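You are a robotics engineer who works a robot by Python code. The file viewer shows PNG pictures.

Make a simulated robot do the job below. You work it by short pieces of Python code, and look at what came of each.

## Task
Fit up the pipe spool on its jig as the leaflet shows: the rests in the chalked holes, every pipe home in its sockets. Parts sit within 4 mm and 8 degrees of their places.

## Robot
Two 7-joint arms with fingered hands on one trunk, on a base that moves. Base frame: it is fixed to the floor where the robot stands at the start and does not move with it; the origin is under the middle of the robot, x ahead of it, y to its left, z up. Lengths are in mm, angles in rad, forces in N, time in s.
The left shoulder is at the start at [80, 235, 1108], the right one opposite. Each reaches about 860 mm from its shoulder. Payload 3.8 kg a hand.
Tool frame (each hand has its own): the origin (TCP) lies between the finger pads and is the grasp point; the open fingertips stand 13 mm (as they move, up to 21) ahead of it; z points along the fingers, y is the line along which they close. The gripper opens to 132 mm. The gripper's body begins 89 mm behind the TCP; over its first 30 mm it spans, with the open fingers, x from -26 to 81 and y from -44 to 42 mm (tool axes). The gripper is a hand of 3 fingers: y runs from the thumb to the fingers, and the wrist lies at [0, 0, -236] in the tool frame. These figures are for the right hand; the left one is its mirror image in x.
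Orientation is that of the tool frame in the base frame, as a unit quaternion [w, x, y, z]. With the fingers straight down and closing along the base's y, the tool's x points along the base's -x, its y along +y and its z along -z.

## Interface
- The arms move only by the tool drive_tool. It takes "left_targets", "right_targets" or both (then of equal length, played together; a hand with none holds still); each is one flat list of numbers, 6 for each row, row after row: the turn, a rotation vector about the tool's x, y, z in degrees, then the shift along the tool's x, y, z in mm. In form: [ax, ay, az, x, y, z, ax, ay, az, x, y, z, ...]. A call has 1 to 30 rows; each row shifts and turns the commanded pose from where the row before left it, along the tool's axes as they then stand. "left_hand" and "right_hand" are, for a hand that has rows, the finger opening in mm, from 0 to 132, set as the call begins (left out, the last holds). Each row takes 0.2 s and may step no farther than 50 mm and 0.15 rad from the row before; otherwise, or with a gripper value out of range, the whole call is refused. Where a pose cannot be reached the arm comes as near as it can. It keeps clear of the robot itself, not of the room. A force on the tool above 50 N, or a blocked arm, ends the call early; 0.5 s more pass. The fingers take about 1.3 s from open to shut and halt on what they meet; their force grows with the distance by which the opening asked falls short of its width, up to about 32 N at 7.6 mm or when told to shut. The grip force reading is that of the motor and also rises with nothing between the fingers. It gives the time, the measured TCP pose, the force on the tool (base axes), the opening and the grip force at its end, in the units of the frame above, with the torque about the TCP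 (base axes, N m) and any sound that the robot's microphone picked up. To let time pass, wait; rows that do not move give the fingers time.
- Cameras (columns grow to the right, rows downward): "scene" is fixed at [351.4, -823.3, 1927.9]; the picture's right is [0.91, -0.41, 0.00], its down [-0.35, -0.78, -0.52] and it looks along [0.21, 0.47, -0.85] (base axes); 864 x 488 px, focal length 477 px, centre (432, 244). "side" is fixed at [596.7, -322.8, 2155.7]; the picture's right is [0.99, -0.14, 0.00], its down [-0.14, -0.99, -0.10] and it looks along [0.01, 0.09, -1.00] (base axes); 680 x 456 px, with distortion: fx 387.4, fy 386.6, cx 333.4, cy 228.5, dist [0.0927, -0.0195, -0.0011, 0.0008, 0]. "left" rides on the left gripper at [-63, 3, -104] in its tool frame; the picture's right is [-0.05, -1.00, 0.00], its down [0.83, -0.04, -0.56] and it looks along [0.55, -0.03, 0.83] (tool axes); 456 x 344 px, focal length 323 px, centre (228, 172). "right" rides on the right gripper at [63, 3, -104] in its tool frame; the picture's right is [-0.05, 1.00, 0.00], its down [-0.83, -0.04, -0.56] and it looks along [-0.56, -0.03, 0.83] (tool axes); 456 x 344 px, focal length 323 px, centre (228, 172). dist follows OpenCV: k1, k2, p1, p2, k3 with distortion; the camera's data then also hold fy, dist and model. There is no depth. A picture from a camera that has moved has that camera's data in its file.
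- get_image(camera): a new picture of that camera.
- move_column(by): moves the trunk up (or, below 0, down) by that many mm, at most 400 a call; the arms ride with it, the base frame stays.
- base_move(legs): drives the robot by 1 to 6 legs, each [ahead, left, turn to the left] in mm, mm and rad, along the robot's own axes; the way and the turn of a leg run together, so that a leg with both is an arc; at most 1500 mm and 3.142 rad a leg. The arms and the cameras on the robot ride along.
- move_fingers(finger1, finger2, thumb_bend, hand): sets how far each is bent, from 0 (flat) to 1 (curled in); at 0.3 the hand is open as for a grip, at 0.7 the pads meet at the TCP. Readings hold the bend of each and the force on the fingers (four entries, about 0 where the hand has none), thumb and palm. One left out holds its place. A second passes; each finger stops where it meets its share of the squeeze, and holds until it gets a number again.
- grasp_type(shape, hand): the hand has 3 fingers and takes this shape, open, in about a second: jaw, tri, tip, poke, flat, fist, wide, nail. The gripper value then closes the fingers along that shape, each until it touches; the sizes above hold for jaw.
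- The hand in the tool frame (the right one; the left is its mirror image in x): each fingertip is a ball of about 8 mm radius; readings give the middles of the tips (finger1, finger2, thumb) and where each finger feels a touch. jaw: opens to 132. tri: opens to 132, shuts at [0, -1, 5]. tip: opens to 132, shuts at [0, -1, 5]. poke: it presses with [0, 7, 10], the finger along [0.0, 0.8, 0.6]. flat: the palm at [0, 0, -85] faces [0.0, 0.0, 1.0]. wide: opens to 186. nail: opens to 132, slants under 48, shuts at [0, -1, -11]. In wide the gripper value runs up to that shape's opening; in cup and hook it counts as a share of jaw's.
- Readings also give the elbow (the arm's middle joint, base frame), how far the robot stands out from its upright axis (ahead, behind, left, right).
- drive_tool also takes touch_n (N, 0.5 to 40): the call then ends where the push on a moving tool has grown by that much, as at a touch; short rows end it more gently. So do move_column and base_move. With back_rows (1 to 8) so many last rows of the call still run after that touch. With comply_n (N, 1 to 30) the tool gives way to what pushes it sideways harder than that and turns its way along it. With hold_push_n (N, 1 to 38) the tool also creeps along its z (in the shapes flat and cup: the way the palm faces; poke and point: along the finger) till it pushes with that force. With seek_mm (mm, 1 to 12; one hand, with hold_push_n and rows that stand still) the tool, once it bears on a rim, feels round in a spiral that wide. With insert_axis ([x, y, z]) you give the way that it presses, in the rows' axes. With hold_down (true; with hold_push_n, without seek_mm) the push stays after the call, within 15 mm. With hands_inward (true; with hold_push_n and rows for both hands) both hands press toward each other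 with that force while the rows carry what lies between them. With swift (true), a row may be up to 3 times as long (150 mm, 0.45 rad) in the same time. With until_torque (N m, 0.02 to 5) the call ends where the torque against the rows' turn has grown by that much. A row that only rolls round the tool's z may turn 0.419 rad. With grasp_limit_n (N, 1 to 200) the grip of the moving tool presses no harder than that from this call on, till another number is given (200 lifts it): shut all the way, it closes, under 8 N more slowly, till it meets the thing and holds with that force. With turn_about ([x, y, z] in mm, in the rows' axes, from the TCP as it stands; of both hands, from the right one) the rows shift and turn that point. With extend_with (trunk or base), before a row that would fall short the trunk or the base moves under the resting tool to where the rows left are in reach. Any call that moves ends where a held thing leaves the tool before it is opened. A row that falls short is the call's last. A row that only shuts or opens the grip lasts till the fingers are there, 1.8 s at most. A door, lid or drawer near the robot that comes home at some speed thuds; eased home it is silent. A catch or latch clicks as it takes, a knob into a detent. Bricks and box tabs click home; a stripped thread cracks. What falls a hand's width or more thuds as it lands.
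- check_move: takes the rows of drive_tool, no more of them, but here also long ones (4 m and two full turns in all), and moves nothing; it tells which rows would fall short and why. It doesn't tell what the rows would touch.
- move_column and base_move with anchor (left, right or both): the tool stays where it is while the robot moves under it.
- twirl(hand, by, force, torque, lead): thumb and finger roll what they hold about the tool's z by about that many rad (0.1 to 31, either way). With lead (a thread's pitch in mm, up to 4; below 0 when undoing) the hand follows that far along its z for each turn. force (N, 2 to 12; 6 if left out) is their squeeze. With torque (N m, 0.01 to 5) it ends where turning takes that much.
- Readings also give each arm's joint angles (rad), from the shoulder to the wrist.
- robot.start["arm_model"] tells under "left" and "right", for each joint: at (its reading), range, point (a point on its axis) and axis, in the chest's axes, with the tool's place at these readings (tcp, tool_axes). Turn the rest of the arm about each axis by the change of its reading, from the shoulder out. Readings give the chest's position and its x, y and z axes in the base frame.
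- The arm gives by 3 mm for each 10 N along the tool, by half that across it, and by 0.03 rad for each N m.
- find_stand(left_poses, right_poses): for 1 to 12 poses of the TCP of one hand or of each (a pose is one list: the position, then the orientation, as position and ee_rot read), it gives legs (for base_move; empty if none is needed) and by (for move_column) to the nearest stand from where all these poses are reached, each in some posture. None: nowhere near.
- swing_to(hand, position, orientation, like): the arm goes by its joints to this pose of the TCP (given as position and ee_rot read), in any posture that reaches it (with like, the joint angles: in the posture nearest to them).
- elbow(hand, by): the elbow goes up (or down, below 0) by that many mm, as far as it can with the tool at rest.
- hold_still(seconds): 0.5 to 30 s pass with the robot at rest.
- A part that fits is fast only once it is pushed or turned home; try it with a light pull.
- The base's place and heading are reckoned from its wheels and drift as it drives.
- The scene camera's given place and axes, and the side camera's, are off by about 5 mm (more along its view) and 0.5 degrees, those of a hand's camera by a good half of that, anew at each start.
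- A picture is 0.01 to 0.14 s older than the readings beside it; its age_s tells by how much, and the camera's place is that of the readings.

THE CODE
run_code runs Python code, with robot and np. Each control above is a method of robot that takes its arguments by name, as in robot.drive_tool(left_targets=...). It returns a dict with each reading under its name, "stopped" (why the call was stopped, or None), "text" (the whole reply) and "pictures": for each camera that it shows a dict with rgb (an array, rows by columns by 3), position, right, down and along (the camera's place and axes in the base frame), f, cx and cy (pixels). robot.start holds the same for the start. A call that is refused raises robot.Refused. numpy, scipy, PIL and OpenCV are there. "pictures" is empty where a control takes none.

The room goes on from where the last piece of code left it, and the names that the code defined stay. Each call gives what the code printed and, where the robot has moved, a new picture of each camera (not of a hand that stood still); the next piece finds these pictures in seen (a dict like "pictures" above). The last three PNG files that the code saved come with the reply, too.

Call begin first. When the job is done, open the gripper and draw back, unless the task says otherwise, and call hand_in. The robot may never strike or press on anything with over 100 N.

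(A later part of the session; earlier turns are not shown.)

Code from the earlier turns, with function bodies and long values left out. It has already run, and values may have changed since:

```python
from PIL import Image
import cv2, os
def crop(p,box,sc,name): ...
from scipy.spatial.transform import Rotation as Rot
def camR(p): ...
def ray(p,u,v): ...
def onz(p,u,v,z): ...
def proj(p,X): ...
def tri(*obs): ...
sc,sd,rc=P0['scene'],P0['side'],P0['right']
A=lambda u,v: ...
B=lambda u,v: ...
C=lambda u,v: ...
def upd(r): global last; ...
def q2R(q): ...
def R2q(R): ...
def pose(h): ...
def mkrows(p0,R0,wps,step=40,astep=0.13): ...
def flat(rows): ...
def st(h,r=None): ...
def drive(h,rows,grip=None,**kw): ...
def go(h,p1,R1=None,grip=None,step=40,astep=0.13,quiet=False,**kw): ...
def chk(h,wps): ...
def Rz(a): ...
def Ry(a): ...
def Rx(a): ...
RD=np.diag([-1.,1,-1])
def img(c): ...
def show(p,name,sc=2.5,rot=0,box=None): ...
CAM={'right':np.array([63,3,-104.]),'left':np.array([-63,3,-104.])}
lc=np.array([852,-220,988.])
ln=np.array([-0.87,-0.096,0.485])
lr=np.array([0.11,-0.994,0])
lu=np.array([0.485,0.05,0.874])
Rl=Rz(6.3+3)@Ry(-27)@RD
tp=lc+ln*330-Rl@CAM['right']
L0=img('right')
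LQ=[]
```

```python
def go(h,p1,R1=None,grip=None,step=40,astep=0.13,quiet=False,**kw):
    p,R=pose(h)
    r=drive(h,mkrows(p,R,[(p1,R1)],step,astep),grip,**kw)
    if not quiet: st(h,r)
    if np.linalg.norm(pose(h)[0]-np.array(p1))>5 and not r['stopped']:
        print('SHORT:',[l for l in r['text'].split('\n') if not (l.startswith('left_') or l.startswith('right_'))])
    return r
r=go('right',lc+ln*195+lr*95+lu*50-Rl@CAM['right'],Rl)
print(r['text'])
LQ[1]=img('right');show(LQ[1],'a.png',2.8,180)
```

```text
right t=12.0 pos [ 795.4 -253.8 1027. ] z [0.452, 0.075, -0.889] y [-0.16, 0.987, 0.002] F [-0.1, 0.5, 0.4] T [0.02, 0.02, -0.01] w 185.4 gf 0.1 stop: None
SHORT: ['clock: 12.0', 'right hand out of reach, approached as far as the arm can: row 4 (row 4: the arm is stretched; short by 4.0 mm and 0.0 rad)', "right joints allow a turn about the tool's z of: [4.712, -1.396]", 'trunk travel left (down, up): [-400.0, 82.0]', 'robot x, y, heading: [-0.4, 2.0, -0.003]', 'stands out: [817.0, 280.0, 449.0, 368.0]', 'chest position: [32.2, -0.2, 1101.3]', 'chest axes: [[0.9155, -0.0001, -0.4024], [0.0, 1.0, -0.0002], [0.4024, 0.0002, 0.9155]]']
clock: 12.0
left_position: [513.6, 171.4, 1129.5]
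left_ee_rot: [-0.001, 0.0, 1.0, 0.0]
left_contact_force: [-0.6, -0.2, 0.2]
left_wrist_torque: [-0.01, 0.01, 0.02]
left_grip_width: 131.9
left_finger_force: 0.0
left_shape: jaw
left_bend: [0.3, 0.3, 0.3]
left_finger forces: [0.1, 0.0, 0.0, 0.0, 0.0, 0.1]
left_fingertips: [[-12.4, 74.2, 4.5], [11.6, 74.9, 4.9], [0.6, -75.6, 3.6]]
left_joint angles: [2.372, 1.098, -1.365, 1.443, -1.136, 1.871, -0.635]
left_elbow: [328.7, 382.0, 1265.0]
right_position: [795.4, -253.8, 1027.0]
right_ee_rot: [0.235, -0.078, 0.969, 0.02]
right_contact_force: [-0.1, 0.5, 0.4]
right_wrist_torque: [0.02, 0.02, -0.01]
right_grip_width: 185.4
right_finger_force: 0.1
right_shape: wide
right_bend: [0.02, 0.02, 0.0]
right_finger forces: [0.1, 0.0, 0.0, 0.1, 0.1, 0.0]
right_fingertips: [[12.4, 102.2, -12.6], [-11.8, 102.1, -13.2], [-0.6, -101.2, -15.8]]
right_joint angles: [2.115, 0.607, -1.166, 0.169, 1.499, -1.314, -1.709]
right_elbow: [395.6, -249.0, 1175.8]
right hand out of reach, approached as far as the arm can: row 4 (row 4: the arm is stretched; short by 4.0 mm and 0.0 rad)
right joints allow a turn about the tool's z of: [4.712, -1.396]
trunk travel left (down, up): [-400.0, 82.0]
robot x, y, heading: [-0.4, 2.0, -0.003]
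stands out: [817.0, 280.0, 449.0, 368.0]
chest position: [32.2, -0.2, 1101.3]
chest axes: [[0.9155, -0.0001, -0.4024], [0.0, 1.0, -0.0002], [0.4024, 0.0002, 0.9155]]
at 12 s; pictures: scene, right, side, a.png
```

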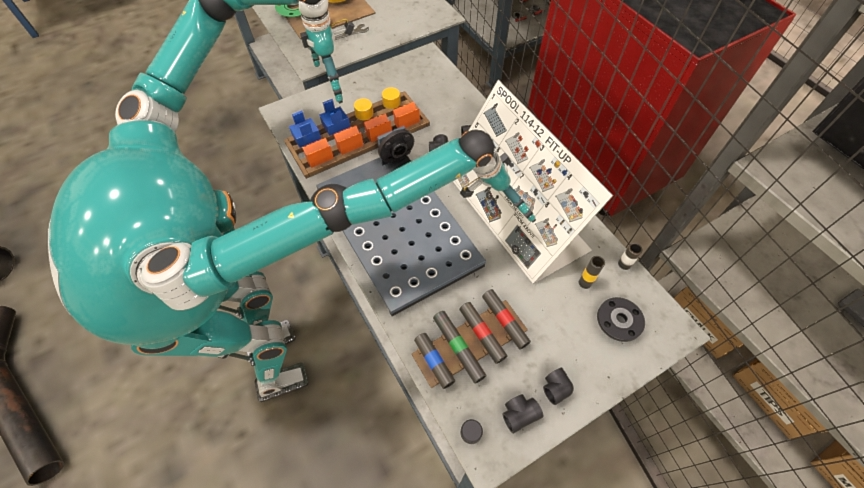

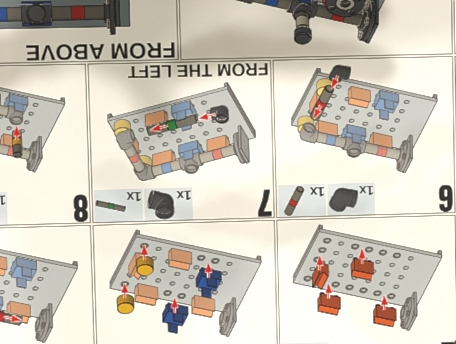

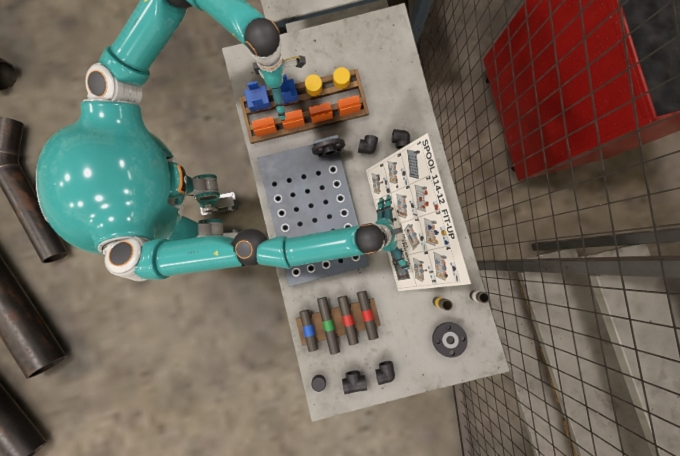

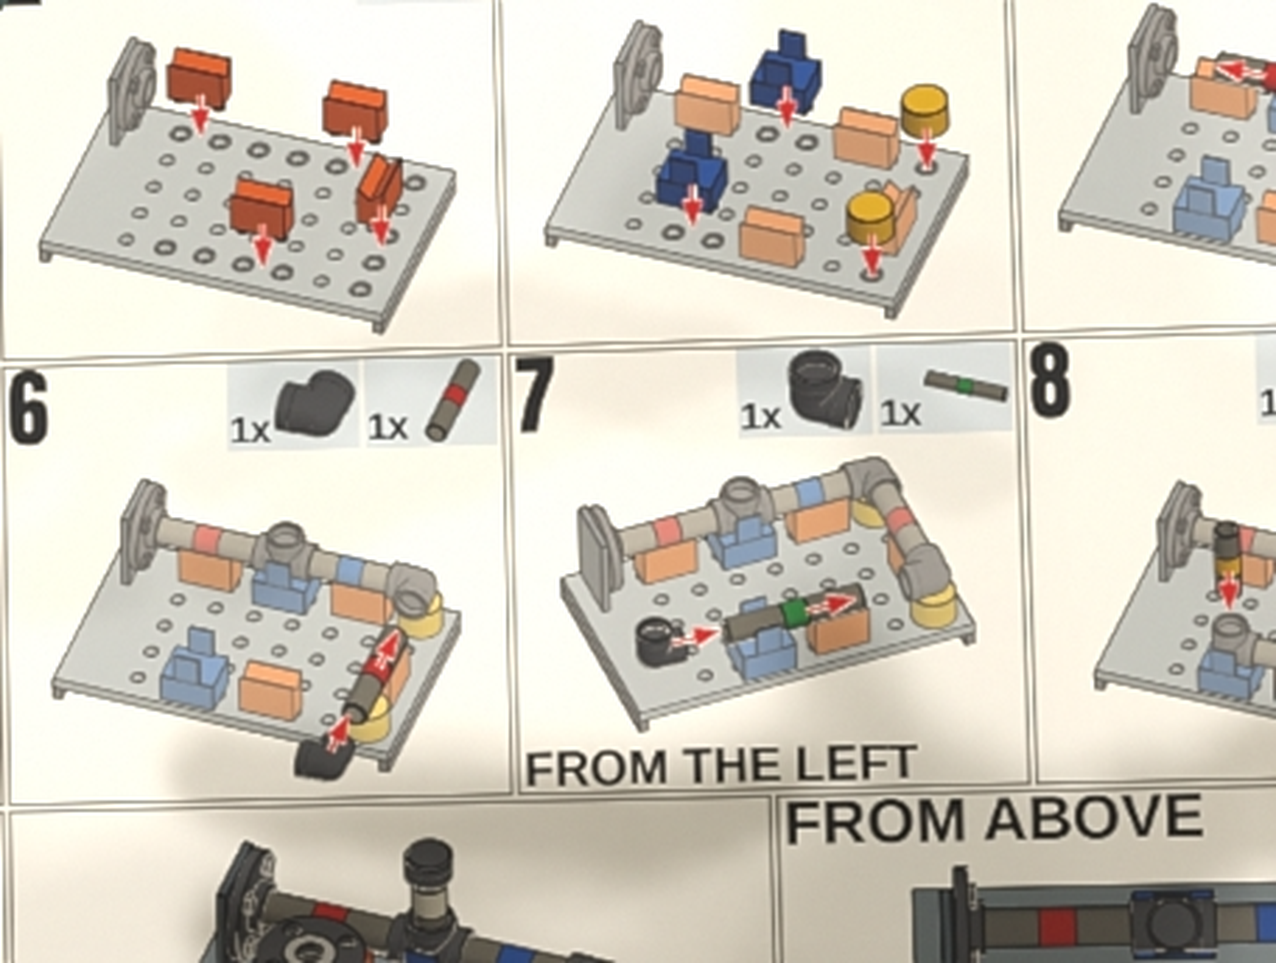

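```python
Rd=Rz(6.3)@RD
go('right',[480,-200,1080],Rd)
for n,(u,v),z in [('edge1',(222,48),855),('edge2',(311,421),855),('corner',(508,371),855),('corner2',(406,4),855),('cap',(319,383),880),('tee',(355,383),878),('elb3',(386,373),878),('flange',(450,340),875),('elb1',(368,145),878),('elb2',(401,138),878),('blue',(308,331),885),('green',(328,325),885),('red1',(348,320),885),('red2',(367,315),885),('yel',(439,302),900),('white',(477,296),900),('o1',(263,126),905),('o2',(293,119),905),('o3',(321,112),905),('o4',(350,104),905),('b1',(256,97),905),('foot',(238,240),50)]:
    print(n,onz(sd,u,v,z))
p=img('right');show(p,'a.png',2.6,180)
```

```text
right t=14.6 pos [ 480.  -202.5 1079.7] z [0.004, -0.002, -1.0] y [-0.114, 0.993, -0.002] F [0.4, -0.2, 0.4] T [0.02, 0.04, -0.02] w 185.4 gf 0.1 stop: None
edge1 [320.49 472.55 855.  ]
edge2 [ 458.99 -795.77  855.  ]
corner [1099.32 -726.8   855.  ]
corner2 [970.04 539.54 855.  ]
cap [ 500.93 -679.99  880.  ]
tee [ 613.12 -696.09  878.  ]
elb3 [ 714.49 -679.4   878.  ]
flange [ 931.91 -606.61  875.  ]
elb1 [767.96  62.7  878.  ]
elb2 [880.86  70.49 878.  ]
blue [ 487.54 -517.26  885.  ]
green [ 553.35 -507.69  885.  ]
red1 [ 619.02 -501.03  885.  ]
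red2 [ 681.68 -493.78  885.  ]
yel [ 912.09 -481.8   900.  ]
white [1032.45 -478.62  900.  ]
o1 [430.36 164.97 905.  ]
o2 [531.3  175.34 905.  ]
o3 [626.19 186.22 905.  ]
o4 [725.   199.61 905.  ]
b1 [420.23 264.68 905.  ]
foot [ 103.98 -113.29   50.  ]
at 15 s; pictures: scene, right, side, a.png
```

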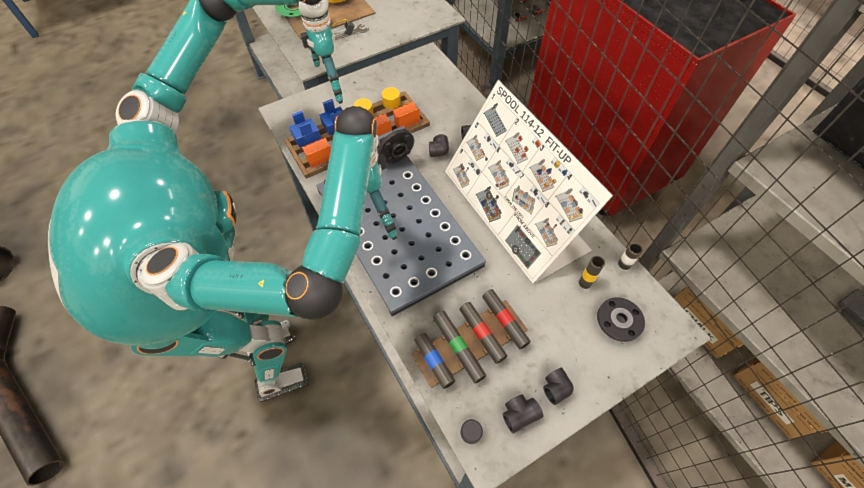

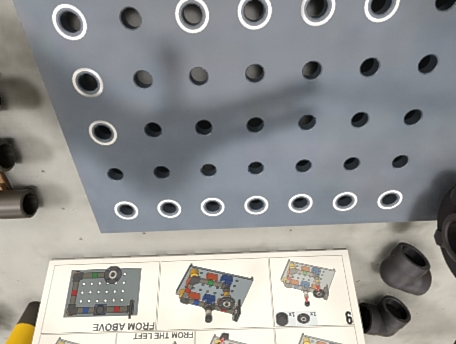

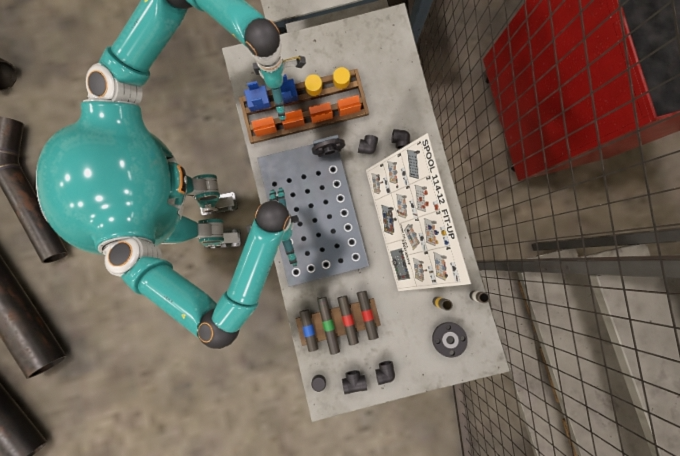

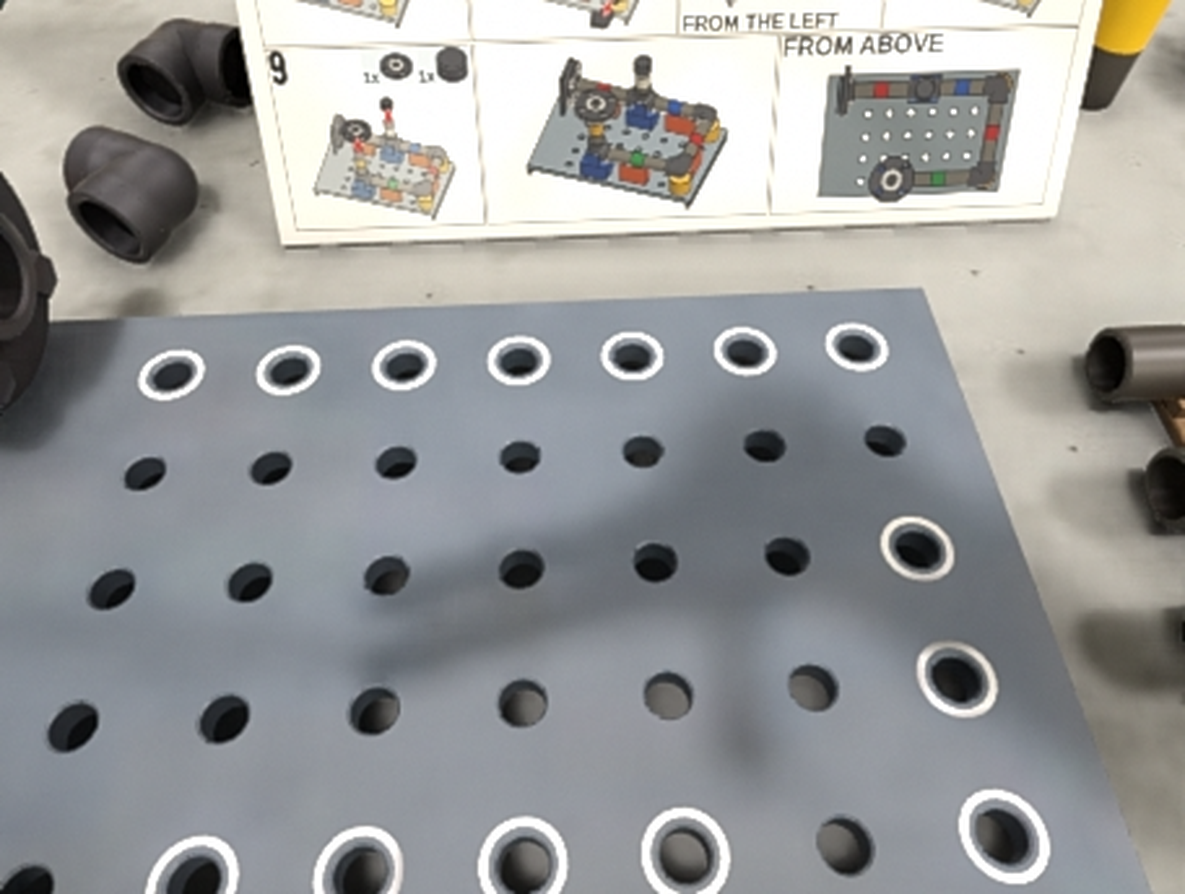

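```python
qd=R2q(Rd)
print(robot.find_stand(left_poses=[[725,200,930]+qd,[714,295,930]+qd,[430,165,930]+qd,[673,-309,940]+qd,[474,-332,940]+qd])['text'])
print(robot.find_stand(right_poses=[[932,-606,880]+qd])['text'])
print(robot.find_stand(right_poses=[[1032,-478,920]+qd])['text'])
p=img('scene');show(p,'a.png',4,0,(130,150,430,430))
p=img('side');show(p,'b.png',5,0,(120,130,320,290))
```

```text
legs: [[150.0, -225.0, 0.0], [0.0, 0.0, -0.262]]
by: 0.0
legs: [[225.0, -375.0, 0.0], [0.0, 0.0, 1.047]]
by: 0.0
legs: [[225.0, -375.0, 0.0], [0.0, 0.0, 1.047]]
by: 0.0
at 15 s; pictures: scene, side, a.png, b.png
```

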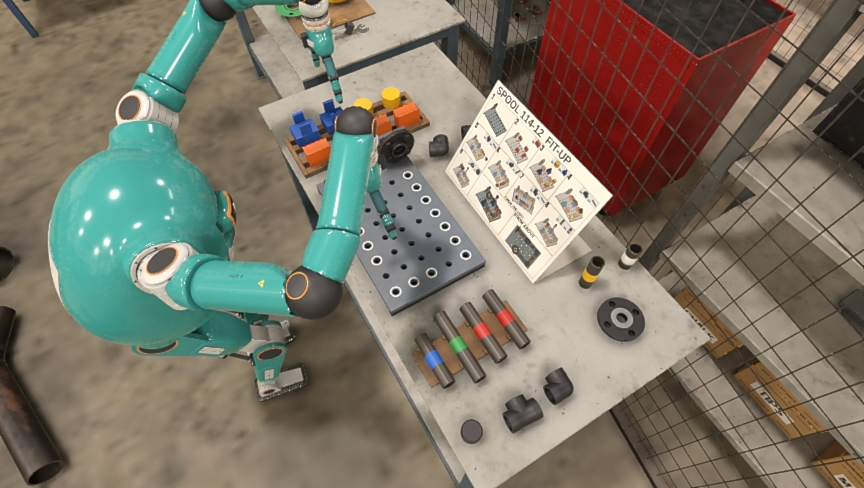

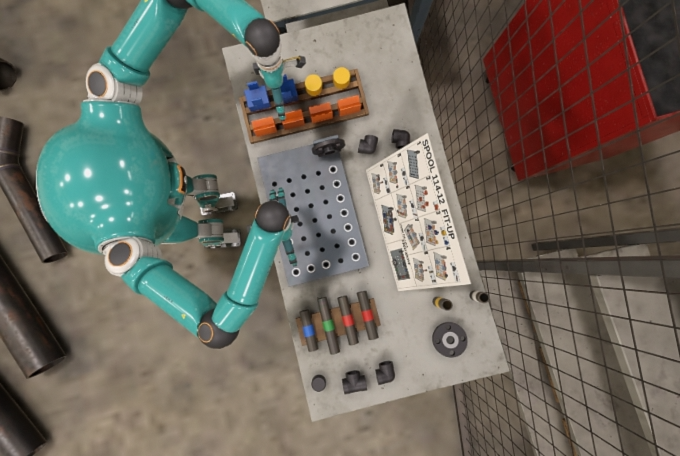

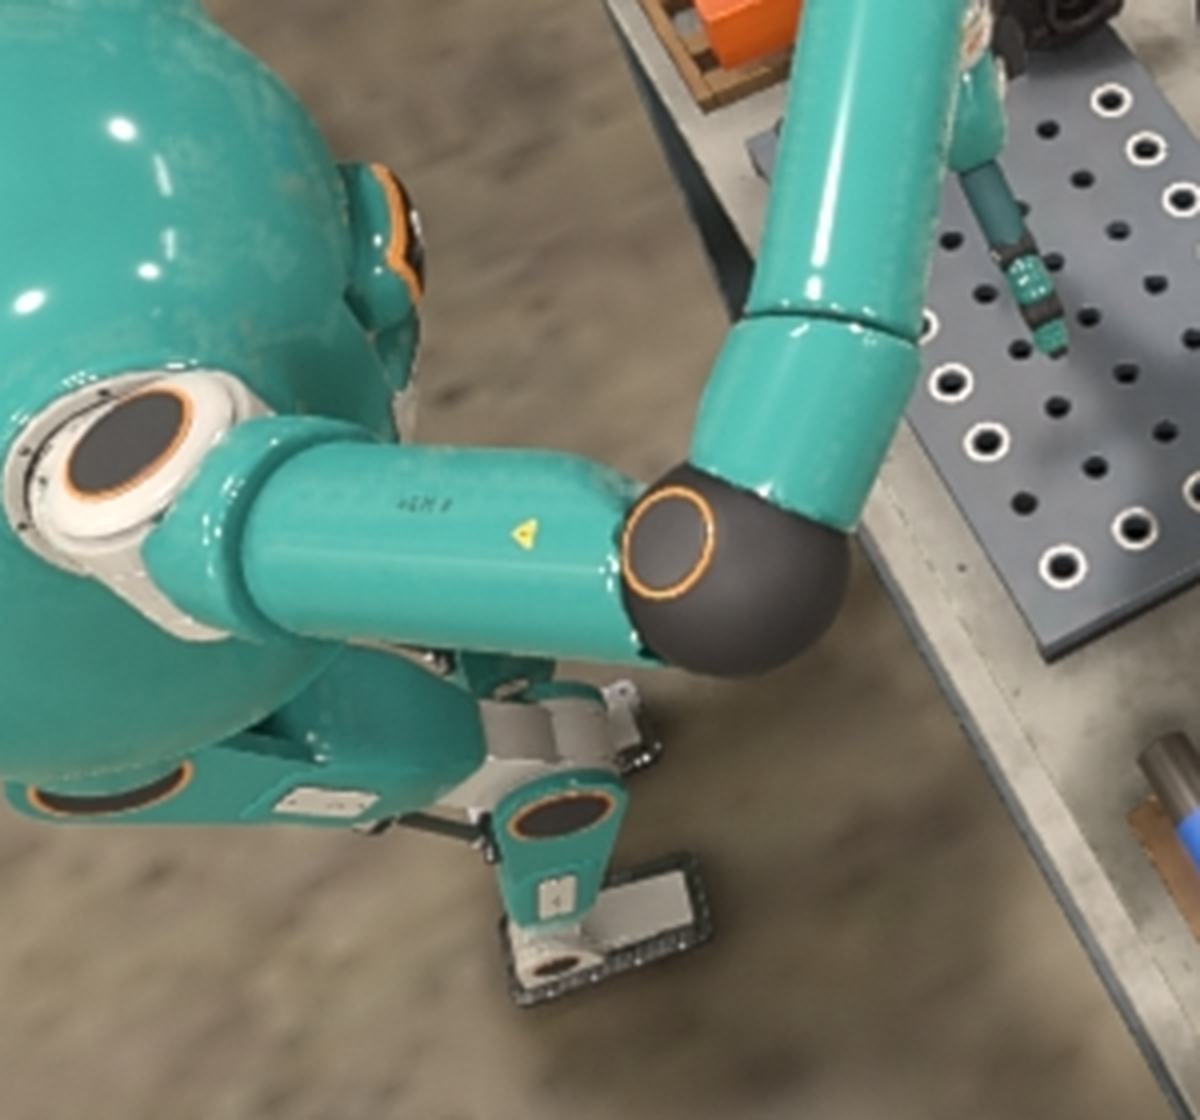

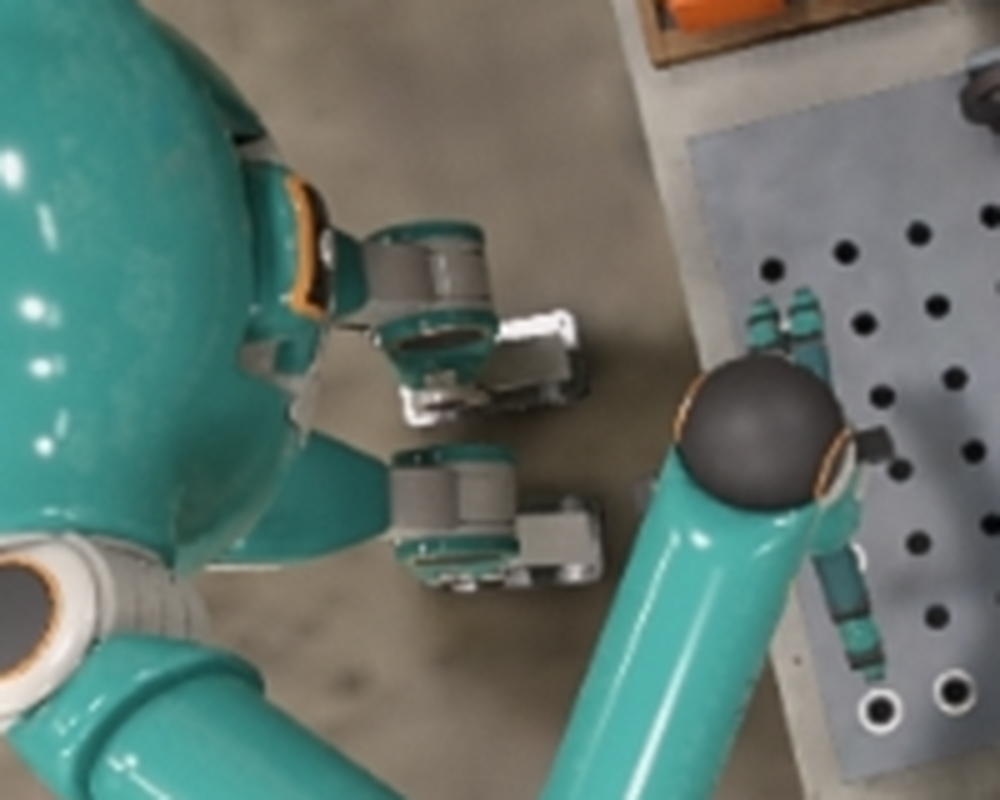

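```python
r=upd(robot.base_move(legs=[[165,-100,0],[0,0,0.113]]))
print(r['text'])
```

```text
clock: 17.1
left_position: [655.5, 126.0, 1130.0]
left_ee_rot: [0.0, -0.056, 0.998, 0.001]
left_contact_force: [0.5, 0.9, -0.2]
left_wrist_torque: [0.01, 0.0, -0.01]
left_grip_width: 131.9
left_finger_force: 0.0
left_shape: jaw
left_bend: [0.3, 0.3, 0.3]
left_finger forces: [0.0, 0.0, 0.0, 0.1, 0.0, 0.0]
left_fingertips: [[-12.4, 74.2, 4.5], [11.6, 74.9, 4.9], [0.6, -75.6, 3.6]]
left_joint angles: [2.37, 1.098, -1.36, 1.443, -1.138, 1.874, -0.635]
left_elbow: [445.9, 315.8, 1267.5]
right_position: [664.3, -247.0, 1079.7]
right_ee_rot: [0.001, -0.112, 0.994, -0.001]
right_contact_force: [0.2, 0.0, 0.1]
right_wrist_torque: [0.01, -0.03, -0.01]
right_grip_width: 185.4
right_finger_force: 0.0
right_shape: wide
right_bend: [0.02, 0.02, 0.0]
right_finger forces: [0.0, 0.1, 0.0, 0.1, 0.0, 0.0]
right_fingertips: [[12.4, 102.2, -12.6], [-11.8, 102.1, -13.2], [-0.6, -101.2, -15.8]]
right_joint angles: [2.166, 1.246, -1.192, 1.721, 1.948, -1.848, -0.649]
right_elbow: [523.4, -492.6, 1223.1]
trunk travel left (down, up): [-400.0, 81.0]
robot x, y, heading: [165.4, -99.2, 0.113]
stands out: [601.0, 280.0, 449.0, 497.0]
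chest position: [199.0, -97.5, 1101.5]
chest axes: [[0.9093, 0.1023, -0.4034], [-0.1119, 0.9937, -0.0002], [0.4009, 0.0453, 0.915]]
at 17 s; pictures: scene, right, left, side
```

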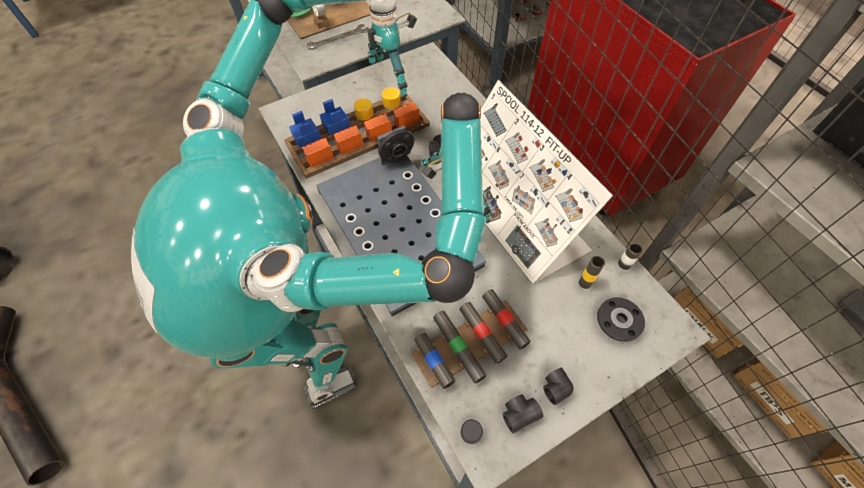

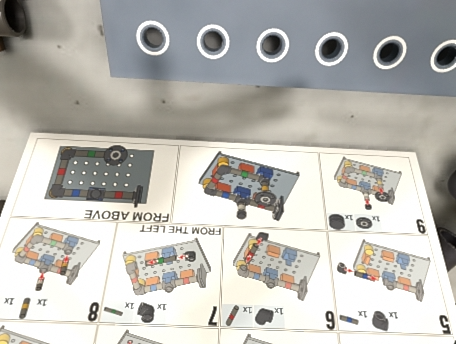

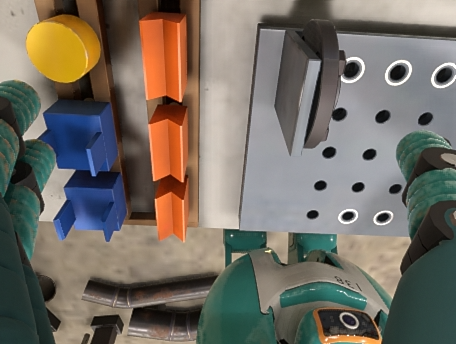

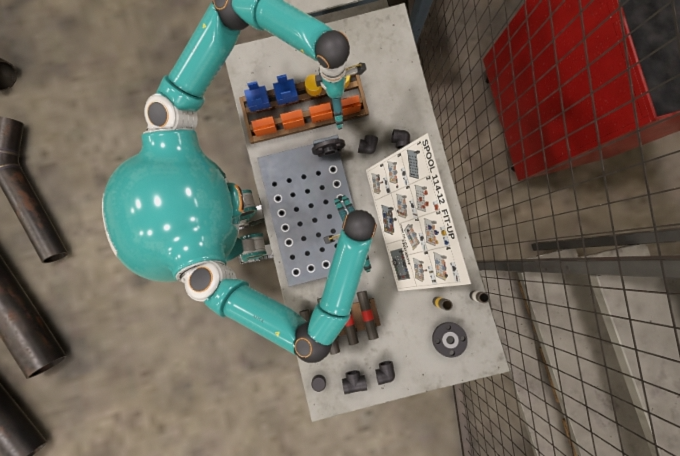

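```python
def snap(h):
    r=upd(robot.get_image(camera=h)); p=dict(r['pictures'][h])
    p['tp'],p['tR']=pose(h); p['h']=h; return p
r=robot.get_image(camera='right'); print(r.keys())
CR=[]
def RT(yaw=0,pitch=0,roll=0): return Rz(6.3)@Ry(-pitch)@Rx(roll)@Rz(yaw)@RD
for pos,R in [([500,-200,1080],RT(0)),([520,-200,1000],RT(0,-15)),([520,-270,1040],RT(50)),([560,-290,1040],RT(90)),([500,-200,1050],RT(0,10,15)),([520,-150,1060],RT(-50)),([560,-200,1060],RT(0,-25))]:
    go('right',pos,R); upd(robot.hold_still(seconds=0.5)); CR.append(snap('right'))
def mosaic(ps,name,cols=3,sc=1):
    ims=[p['rgb'] if isinstance(p,dict) else p for p in ps]
    while len(ims)%cols: ims.append(np.zeros_like(ims[0]))
    m=np.vstack([np.hstack(ims[i:i+cols]) for i in range(0,len(ims),cols)])
    Image.fromarray(m).resize((int(m.shape[1]*sc),int(m.shape[0]*sc)),Image.LANCZOS).save(name)
mosaic(CR,'a.png')
```

```text
dict_keys(['stopped', 'text', 'taken', 'pictures'])
right t=18.6 pos [ 500.  -202.  1080.1] z [0.004, -0.002, -1.0] y [-0.114, 0.993, -0.002] F [-0.6, 0.1, 0.2] T [0.04, 0.0, -0.01] w 185.4 gf 0.1 stop: None
right t=20.2 pos [ 521.  -199.5 1000. ] z [-0.257, -0.026, -0.966] y [-0.107, 0.994, 0.002] F [-0.2, 0.3, 0.5] T [0.0, 0.02, 0.0] w 185.4 gf 0.0 stop: None
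right t=22.4 pos [ 519.2 -270.  1037.8] z [0.007, 0.004, -1.0] y [-0.83, 0.558, -0.004] F [-0.8, -0.1, 0.7] T [0.0, 0.0, 0.01] w 185.4 gf 0.0 stop: None
right t=24.5 pos [ 560.4 -289.6 1042.6] z [-0.008, -0.0, -1.0] y [-0.993, -0.116, 0.008] F [0.2, -0.4, 0.2] T [-0.02, 0.0, 0.01] w 185.4 gf 0.1 stop: None
right t=28.1 pos [ 499.8 -198.9 1049.1] z [0.14, 0.28, -0.95] y [-0.15, 0.954, 0.26] F [0.3, -1.1, 0.3] T [0.01, -0.02, 0.0] w 185.4 gf 0.0 stop: None
right t=30.6 pos [ 519.3 -150.5 1058.8] z [0.002, -0.005, -1.0] y [0.692, 0.722, -0.002] F [-0.4, 0.4, 0.2] T [-0.01, -0.01, -0.01] w 185.4 gf 0.1 stop: None
right t=33.1 pos [ 561.4 -201.2 1060.7] z [-0.422, -0.04, -0.906] y [-0.115, 0.993, 0.009] F [-0.7, -0.3, -0.8] T [0.02, -0.02, -0.02] w 185.4 gf 0.1 stop: None
at 34 s; pictures: scene, right, side, a.png
```

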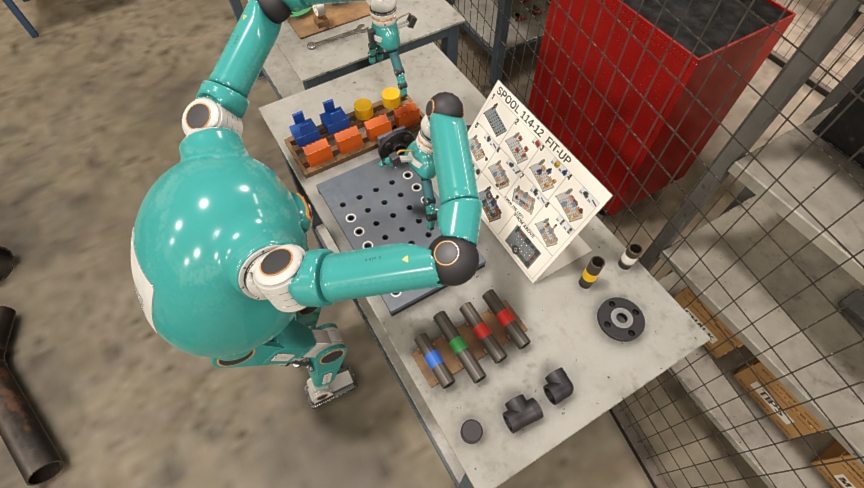

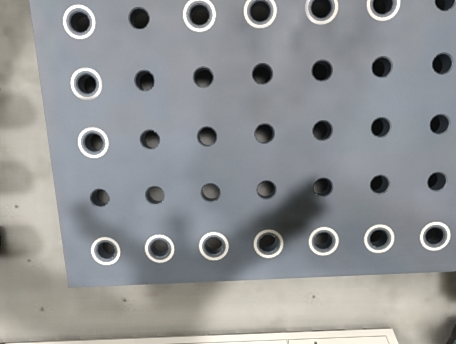

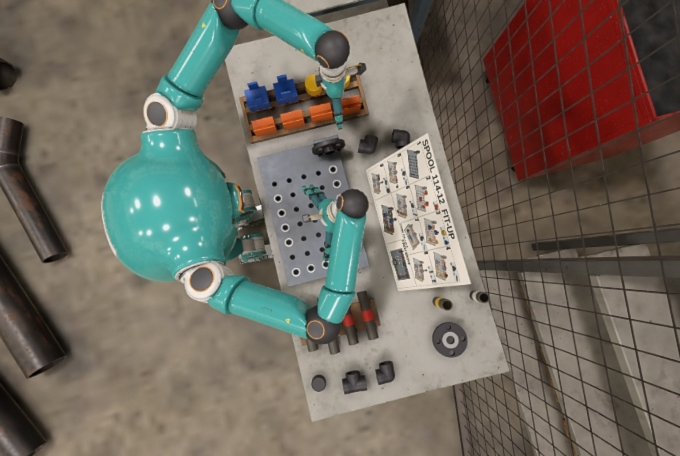

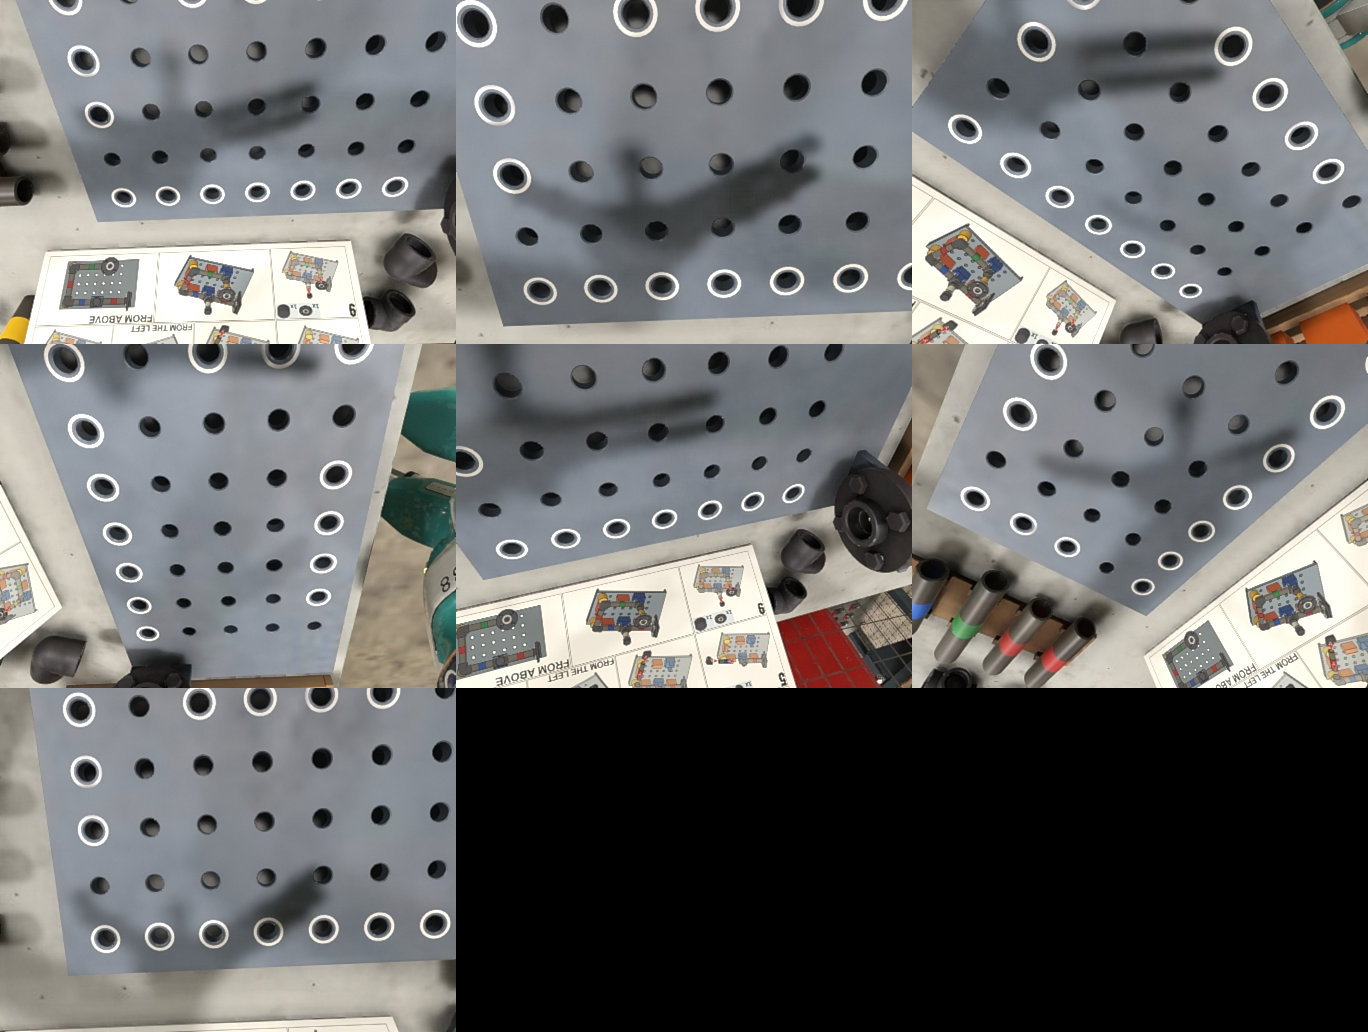

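```python
from scipy.optimize import least_squares
from scipy import ndimage as ndi
RINGS=[(i,0) for i in range(7)]+[(6,2),(6,3),(6,4),(1,4),(2,4),(3,4),(4,4)]
JIG=np.array([641.6,-8.2,885.,6.2])   # x,y,z,yaw
def J2B(X,J=None):
    J=JIG if J is None else J
    return np.array(X,float)@Rz(J[3]).T+J[:3]
def B2J(X,J=None):
    J=JIG if J is None else J
    return (np.array(X,float)-J[:3])@Rz(J[3])
def hole(i,j): return np.array([-50.*j,-50.*i,0])
HE={'right':np.zeros(6),'left':np.zeros(6)}
def fix(p,he=None):
    if 'h' not in p: return p
    he=HE[p['h']] if he is None else he
    q=dict(p); Rc=camR(p)
    U,_,Vt=np.linalg.svd(Rc);Rc=U@Vt
    q['position']=np.array(p['position'])+Rc.T@he[:3]
    Rn=Rot.from_rotvec(he[3:6]/1000).as_matrix()@Rc
    q['right'],q['down'],q['along']=Rn; q.pop('h'); q['hh']=p['h']; return q
def rectify(p,cX,half,res,z=0,J=None):
    # top view in the jig frame: up = +X, left = +Y
    hx,hy=(half,half) if np.isscalar(half) else half
    xs=cX[0]+hx-np.arange(int(2*hx/res)+1)*res; ys=cX[1]+hy-np.arange(int(2*hy/res)+1)*res
    XX,YY=np.meshgrid(xs,ys,indexing='ij')
    uv=proj(p,J2B(np.c_[XX.ravel(),YY.ravel(),np.full(XX.size,z)],J)).reshape(XX.shape+(2,)).astype(np.float32)
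    im=cv2.remap(p['rgb'],uv[...,0]-0.5,uv[...,1]-0.5,cv2.INTER_CUBIC)
    ok=(uv[...,0]>1)&(uv[...,0]<p['rgb'].shape[1]-1)&(uv[...,1]>1)&(uv[...,1]<p['rgb'].shape[0]-1)
    return im,xs,ys,ok
def rings(p,search=12,which=None,minsc=0.6):
    q=fix(p);out=[]
    res=0.5;rr=np.hypot(*np.meshgrid(np.arange(-17,17.1,res),np.arange(-17,17.1,res)))
    T=(np.exp(-((rr-12.2)/1.5)**2)).astype(np.float32)
    for ij in (which or RINGS):
        c=hole(*ij)
        if (J2B(c)-q['position'])@q['along']<30: continue
        im,xs,ys,ok=rectify(q,c,17+search,res)
        g=im.astype(np.float32).min(2)
        g=np.maximum(g,np.median(g[ok]) if ok.any() else 0)
        m=cv2.matchTemplate(g,T,cv2.TM_CCOEFF_NORMED)
        a,b=np.unravel_index(np.argmax(m),m.shape)
        if m[a,b]<minsc or a in(0,m.shape[0]-1) or b in(0,m.shape[1]-1):continue
        if not ok[a+4:a+T.shape[0]-4,b+4:b+T.shape[1]-4].all():continue
        da=0.5*(m[a-1,b]-m[a+1,b])/(m[a-1,b]-2*m[a,b]+m[a+1,b]);db=0.5*(m[a,b-1]-m[a,b+1])/(m[a,b-1]-2*m[a,b]+m[a,b+1])
        X=np.array([xs[0]-(a+da+34)*res,ys[0]-(b+db+34)*res,0])
        out.append((ij,proj(q,J2B(X))[0],float(m[a,b]),X-c))
    return out
for p in CR:
    o=rings(p,16);print(len(o),np.mean([x[3] for x in o],0),np.round([x[2] for x in o],2))
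def calib(ps,fitHE=('right',),search=16):
    obs=[(p,rings(p,search)) for p in ps]
    def f(x):
        J=x[:4];e=[]
        he=dict(HE)
        for k,h in enumerate(fitHE): he[h]=x[4+6*k:10+6*k]
        for p,o in obs:
            if not o: continue
            q=fix(p,he.get(p.get('h')))
            e+=list((proj(q,J2B([hole(*a[0]) for a in o],J))-np.array([a[1] for a in o])).ravel())
        for k,h in enumerate(fitHE): e+=list(he[h]/np.array([3,3,3,5,5,5])*0.5)
        return np.array(e)
    x0=np.concatenate([JIG]+[HE[h] for h in fitHE])
    s=least_squares(f,x0,loss='soft_l1',f_scale=1.0)
    print('rms px',np.sqrt(np.mean(s.fun**2)),'n',len(s.fun),s.x)
    return s.x
for it in range(2):
    x=calib(CR);JIG=x[:4].copy();HE['right']=x[4:10].copy()
for p in CR:
    o=rings(p,6);print(len(o),np.mean([x[3] for x in o],0),np.std([x[3] for x in o],0),np.round([x[2] for x in o],2))
```

```text
9 [ 4.39 -2.92  0.  ] [0.88 0.88 0.88 0.88 0.87 0.85 0.84 0.84 0.89]
8 [ 5.95 -5.44  0.  ] [0.79 0.78 0.79 0.74 0.78 0.79 0.76 0.79]
12 [1.85 3.57 0.  ] [0.83 0.84 0.84 0.84 0.84 0.85 0.82 0.79 0.84 0.85 0.82 0.79]
9 [-1.81  6.92  0.  ] [0.83 0.85 0.84 0.84 0.84 0.84 0.86 0.84 0.85]
7 [ 5.5  -1.45  0.  ] [0.87 0.88 0.87 0.88 0.86 0.86 0.87]
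10 [ 0.79 -8.44  0.  ] [0.86 0.81 0.83 0.85 0.86 0.87 0.87 0.87 0.86 0.86]
10 [ 1.08 -4.81  0.  ] [0.86 0.88 0.87 0.74 0.81 0.85 0.84 0.89 0.88 0.88]
rms px 0.3885801557486525 n 136 [634.83  -9.98 892.65   7.2    0.4   -1.57   7.87  -2.07  -2.41   8.24]
rms px 0.3739349401522609 n 138 [634.83  -9.97 892.65   7.19   0.42  -1.46   7.84  -2.43  -2.4    8.1 ]
9 [0.29 0.19 0.  ] [0.38 0.17 0.  ] [0.96 0.96 0.97 0.96 0.97 0.96 0.94 0.92 0.96]
8 [-0.05  0.05  0.  ] [0.1  0.04 0.  ] [0.98 0.98 0.98 0.93 0.99 0.99 0.95 0.94]
12 [-0.26 -0.04  0.  ] [0.14 0.16 0.  ] [0.95 0.96 0.96 0.97 0.97 0.97 0.96 0.92 0.97 0.97 0.98 0.92]
10 [0.12 0.31 0.  ] [0.25 0.09 0.  ] [0.95 0.96 0.97 0.97 0.96 0.96 0.95 0.95 0.97 0.98]
7 [-0.19 -0.16  0.  ] [0.3 0.4 0. ] [0.97 0.98 0.97 0.98 0.98 0.97 0.97]
10 [0.16 0.25 0.  ] [0.1  0.13 0.  ] [0.97 0.91 0.95 0.98 0.97 0.98 0.97 0.95 0.97 0.97]
10 [ 0.   -0.81  0.  ] [0.1  0.12 0.  ] [0.99 0.99 0.99 0.82 0.91 0.94 0.94 0.98 0.95 0.97]
at 34 s; pictures: none, as the robot has not moved
```

```python
go('right',[520,-480,1100],RT(0))
upd(robot.grasp_type(shape='wide',hand='left'))
CL=[]
go('left',[620,0,1130],RT(0))
for pos,R in [([620,-150,1080],RT(0)),([590,-150,1000],RT(0,15)),([580,-120,1050],RT(-50)),([550,-200,1050],RT(-90)),([600,-130,1060],RT(0,0,-15)),([570,-130,1060],RT(0,28)),([590,-120,1060],RT(45))]:
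    go('left',pos,R); upd(robot.hold_still(seconds=0.5)); CL.append(snap('left'))
mosaic(CL,'a.png')
```

```text
right t=35.7 pos [ 519.7 -479.8 1099.5] z [-0.01, -0.009, -1.0] y [-0.112, 0.994, -0.007] F [-0.1, -0.7, 0.1] T [-0.02, 0.0, 0.0] w 185.4 gf 0.2 stop: None
left t=37.9 pos [ 621.1   -1.2 1129.8] z [-0.0, 0.004, -1.0] y [-0.114, 0.993, 0.004] F [-0.8, 0.3, -0.2] T [0.04, -0.03, -0.01] w 185.7 gf 0.1 stop: None
left t=39.1 pos [ 618.4 -150.2 1080.3] z [0.0, -0.006, -1.0] y [-0.106, 0.994, -0.006] F [-0.9, 0.2, -0.1] T [0.0, -0.01, 0.01] w 185.6 gf 0.0 stop: None
left t=40.6 pos [ 591.1 -151.   999.7] z [0.255, 0.027, -0.967] y [-0.114, 0.993, -0.003] F [-0.7, -0.7, 0.1] T [0.03, -0.02, -0.03] w 185.7 gf 0.0 stop: None
left t=43.0 pos [ 578.9 -119.6 1051. ] z [0.001, 0.004, -1.0] y [0.694, 0.72, 0.004] F [0.1, 1.1, -1.0] T [-0.02, 0.0, 0.0] w 185.7 gf 0.0 stop: None
left t=45.2 pos [ 549.  -200.1 1050.2] z [-0.001, 0.001, -1.0] y [0.994, 0.106, -0.001] F [-1.0, 0.1, -0.3] T [0.0, -0.02, -0.02] w 185.7 gf 0.0 stop: None
left t=48.7 pos [ 601.3 -128.9 1061. ] z [0.035, -0.262, -0.964] y [-0.108, 0.958, -0.264] F [0.5, 0.6, -0.4] T [-0.04, 0.0, 0.02] w 185.7 gf 0.0 stop: None
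left t=50.6 pos [ 568.2 -131.  1058.6] z [0.466, 0.053, -0.883] y [-0.109, 0.994, 0.002] F [0.5, -0.9, -0.1] T [0.04, 0.02, 0.0] w 185.7 gf 0.1 stop: None
left t=53.0 pos [ 592.1 -119.6 1060. ] z [0.003, -0.005, -1.0] y [-0.779, 0.627, -0.005] F [0.4, 0.1, 0.4] T [-0.02, 0.01, 0.02] w 185.7 gf 0.1 stop: None
at 53 s; pictures: scene, right, left, side, a.png
```

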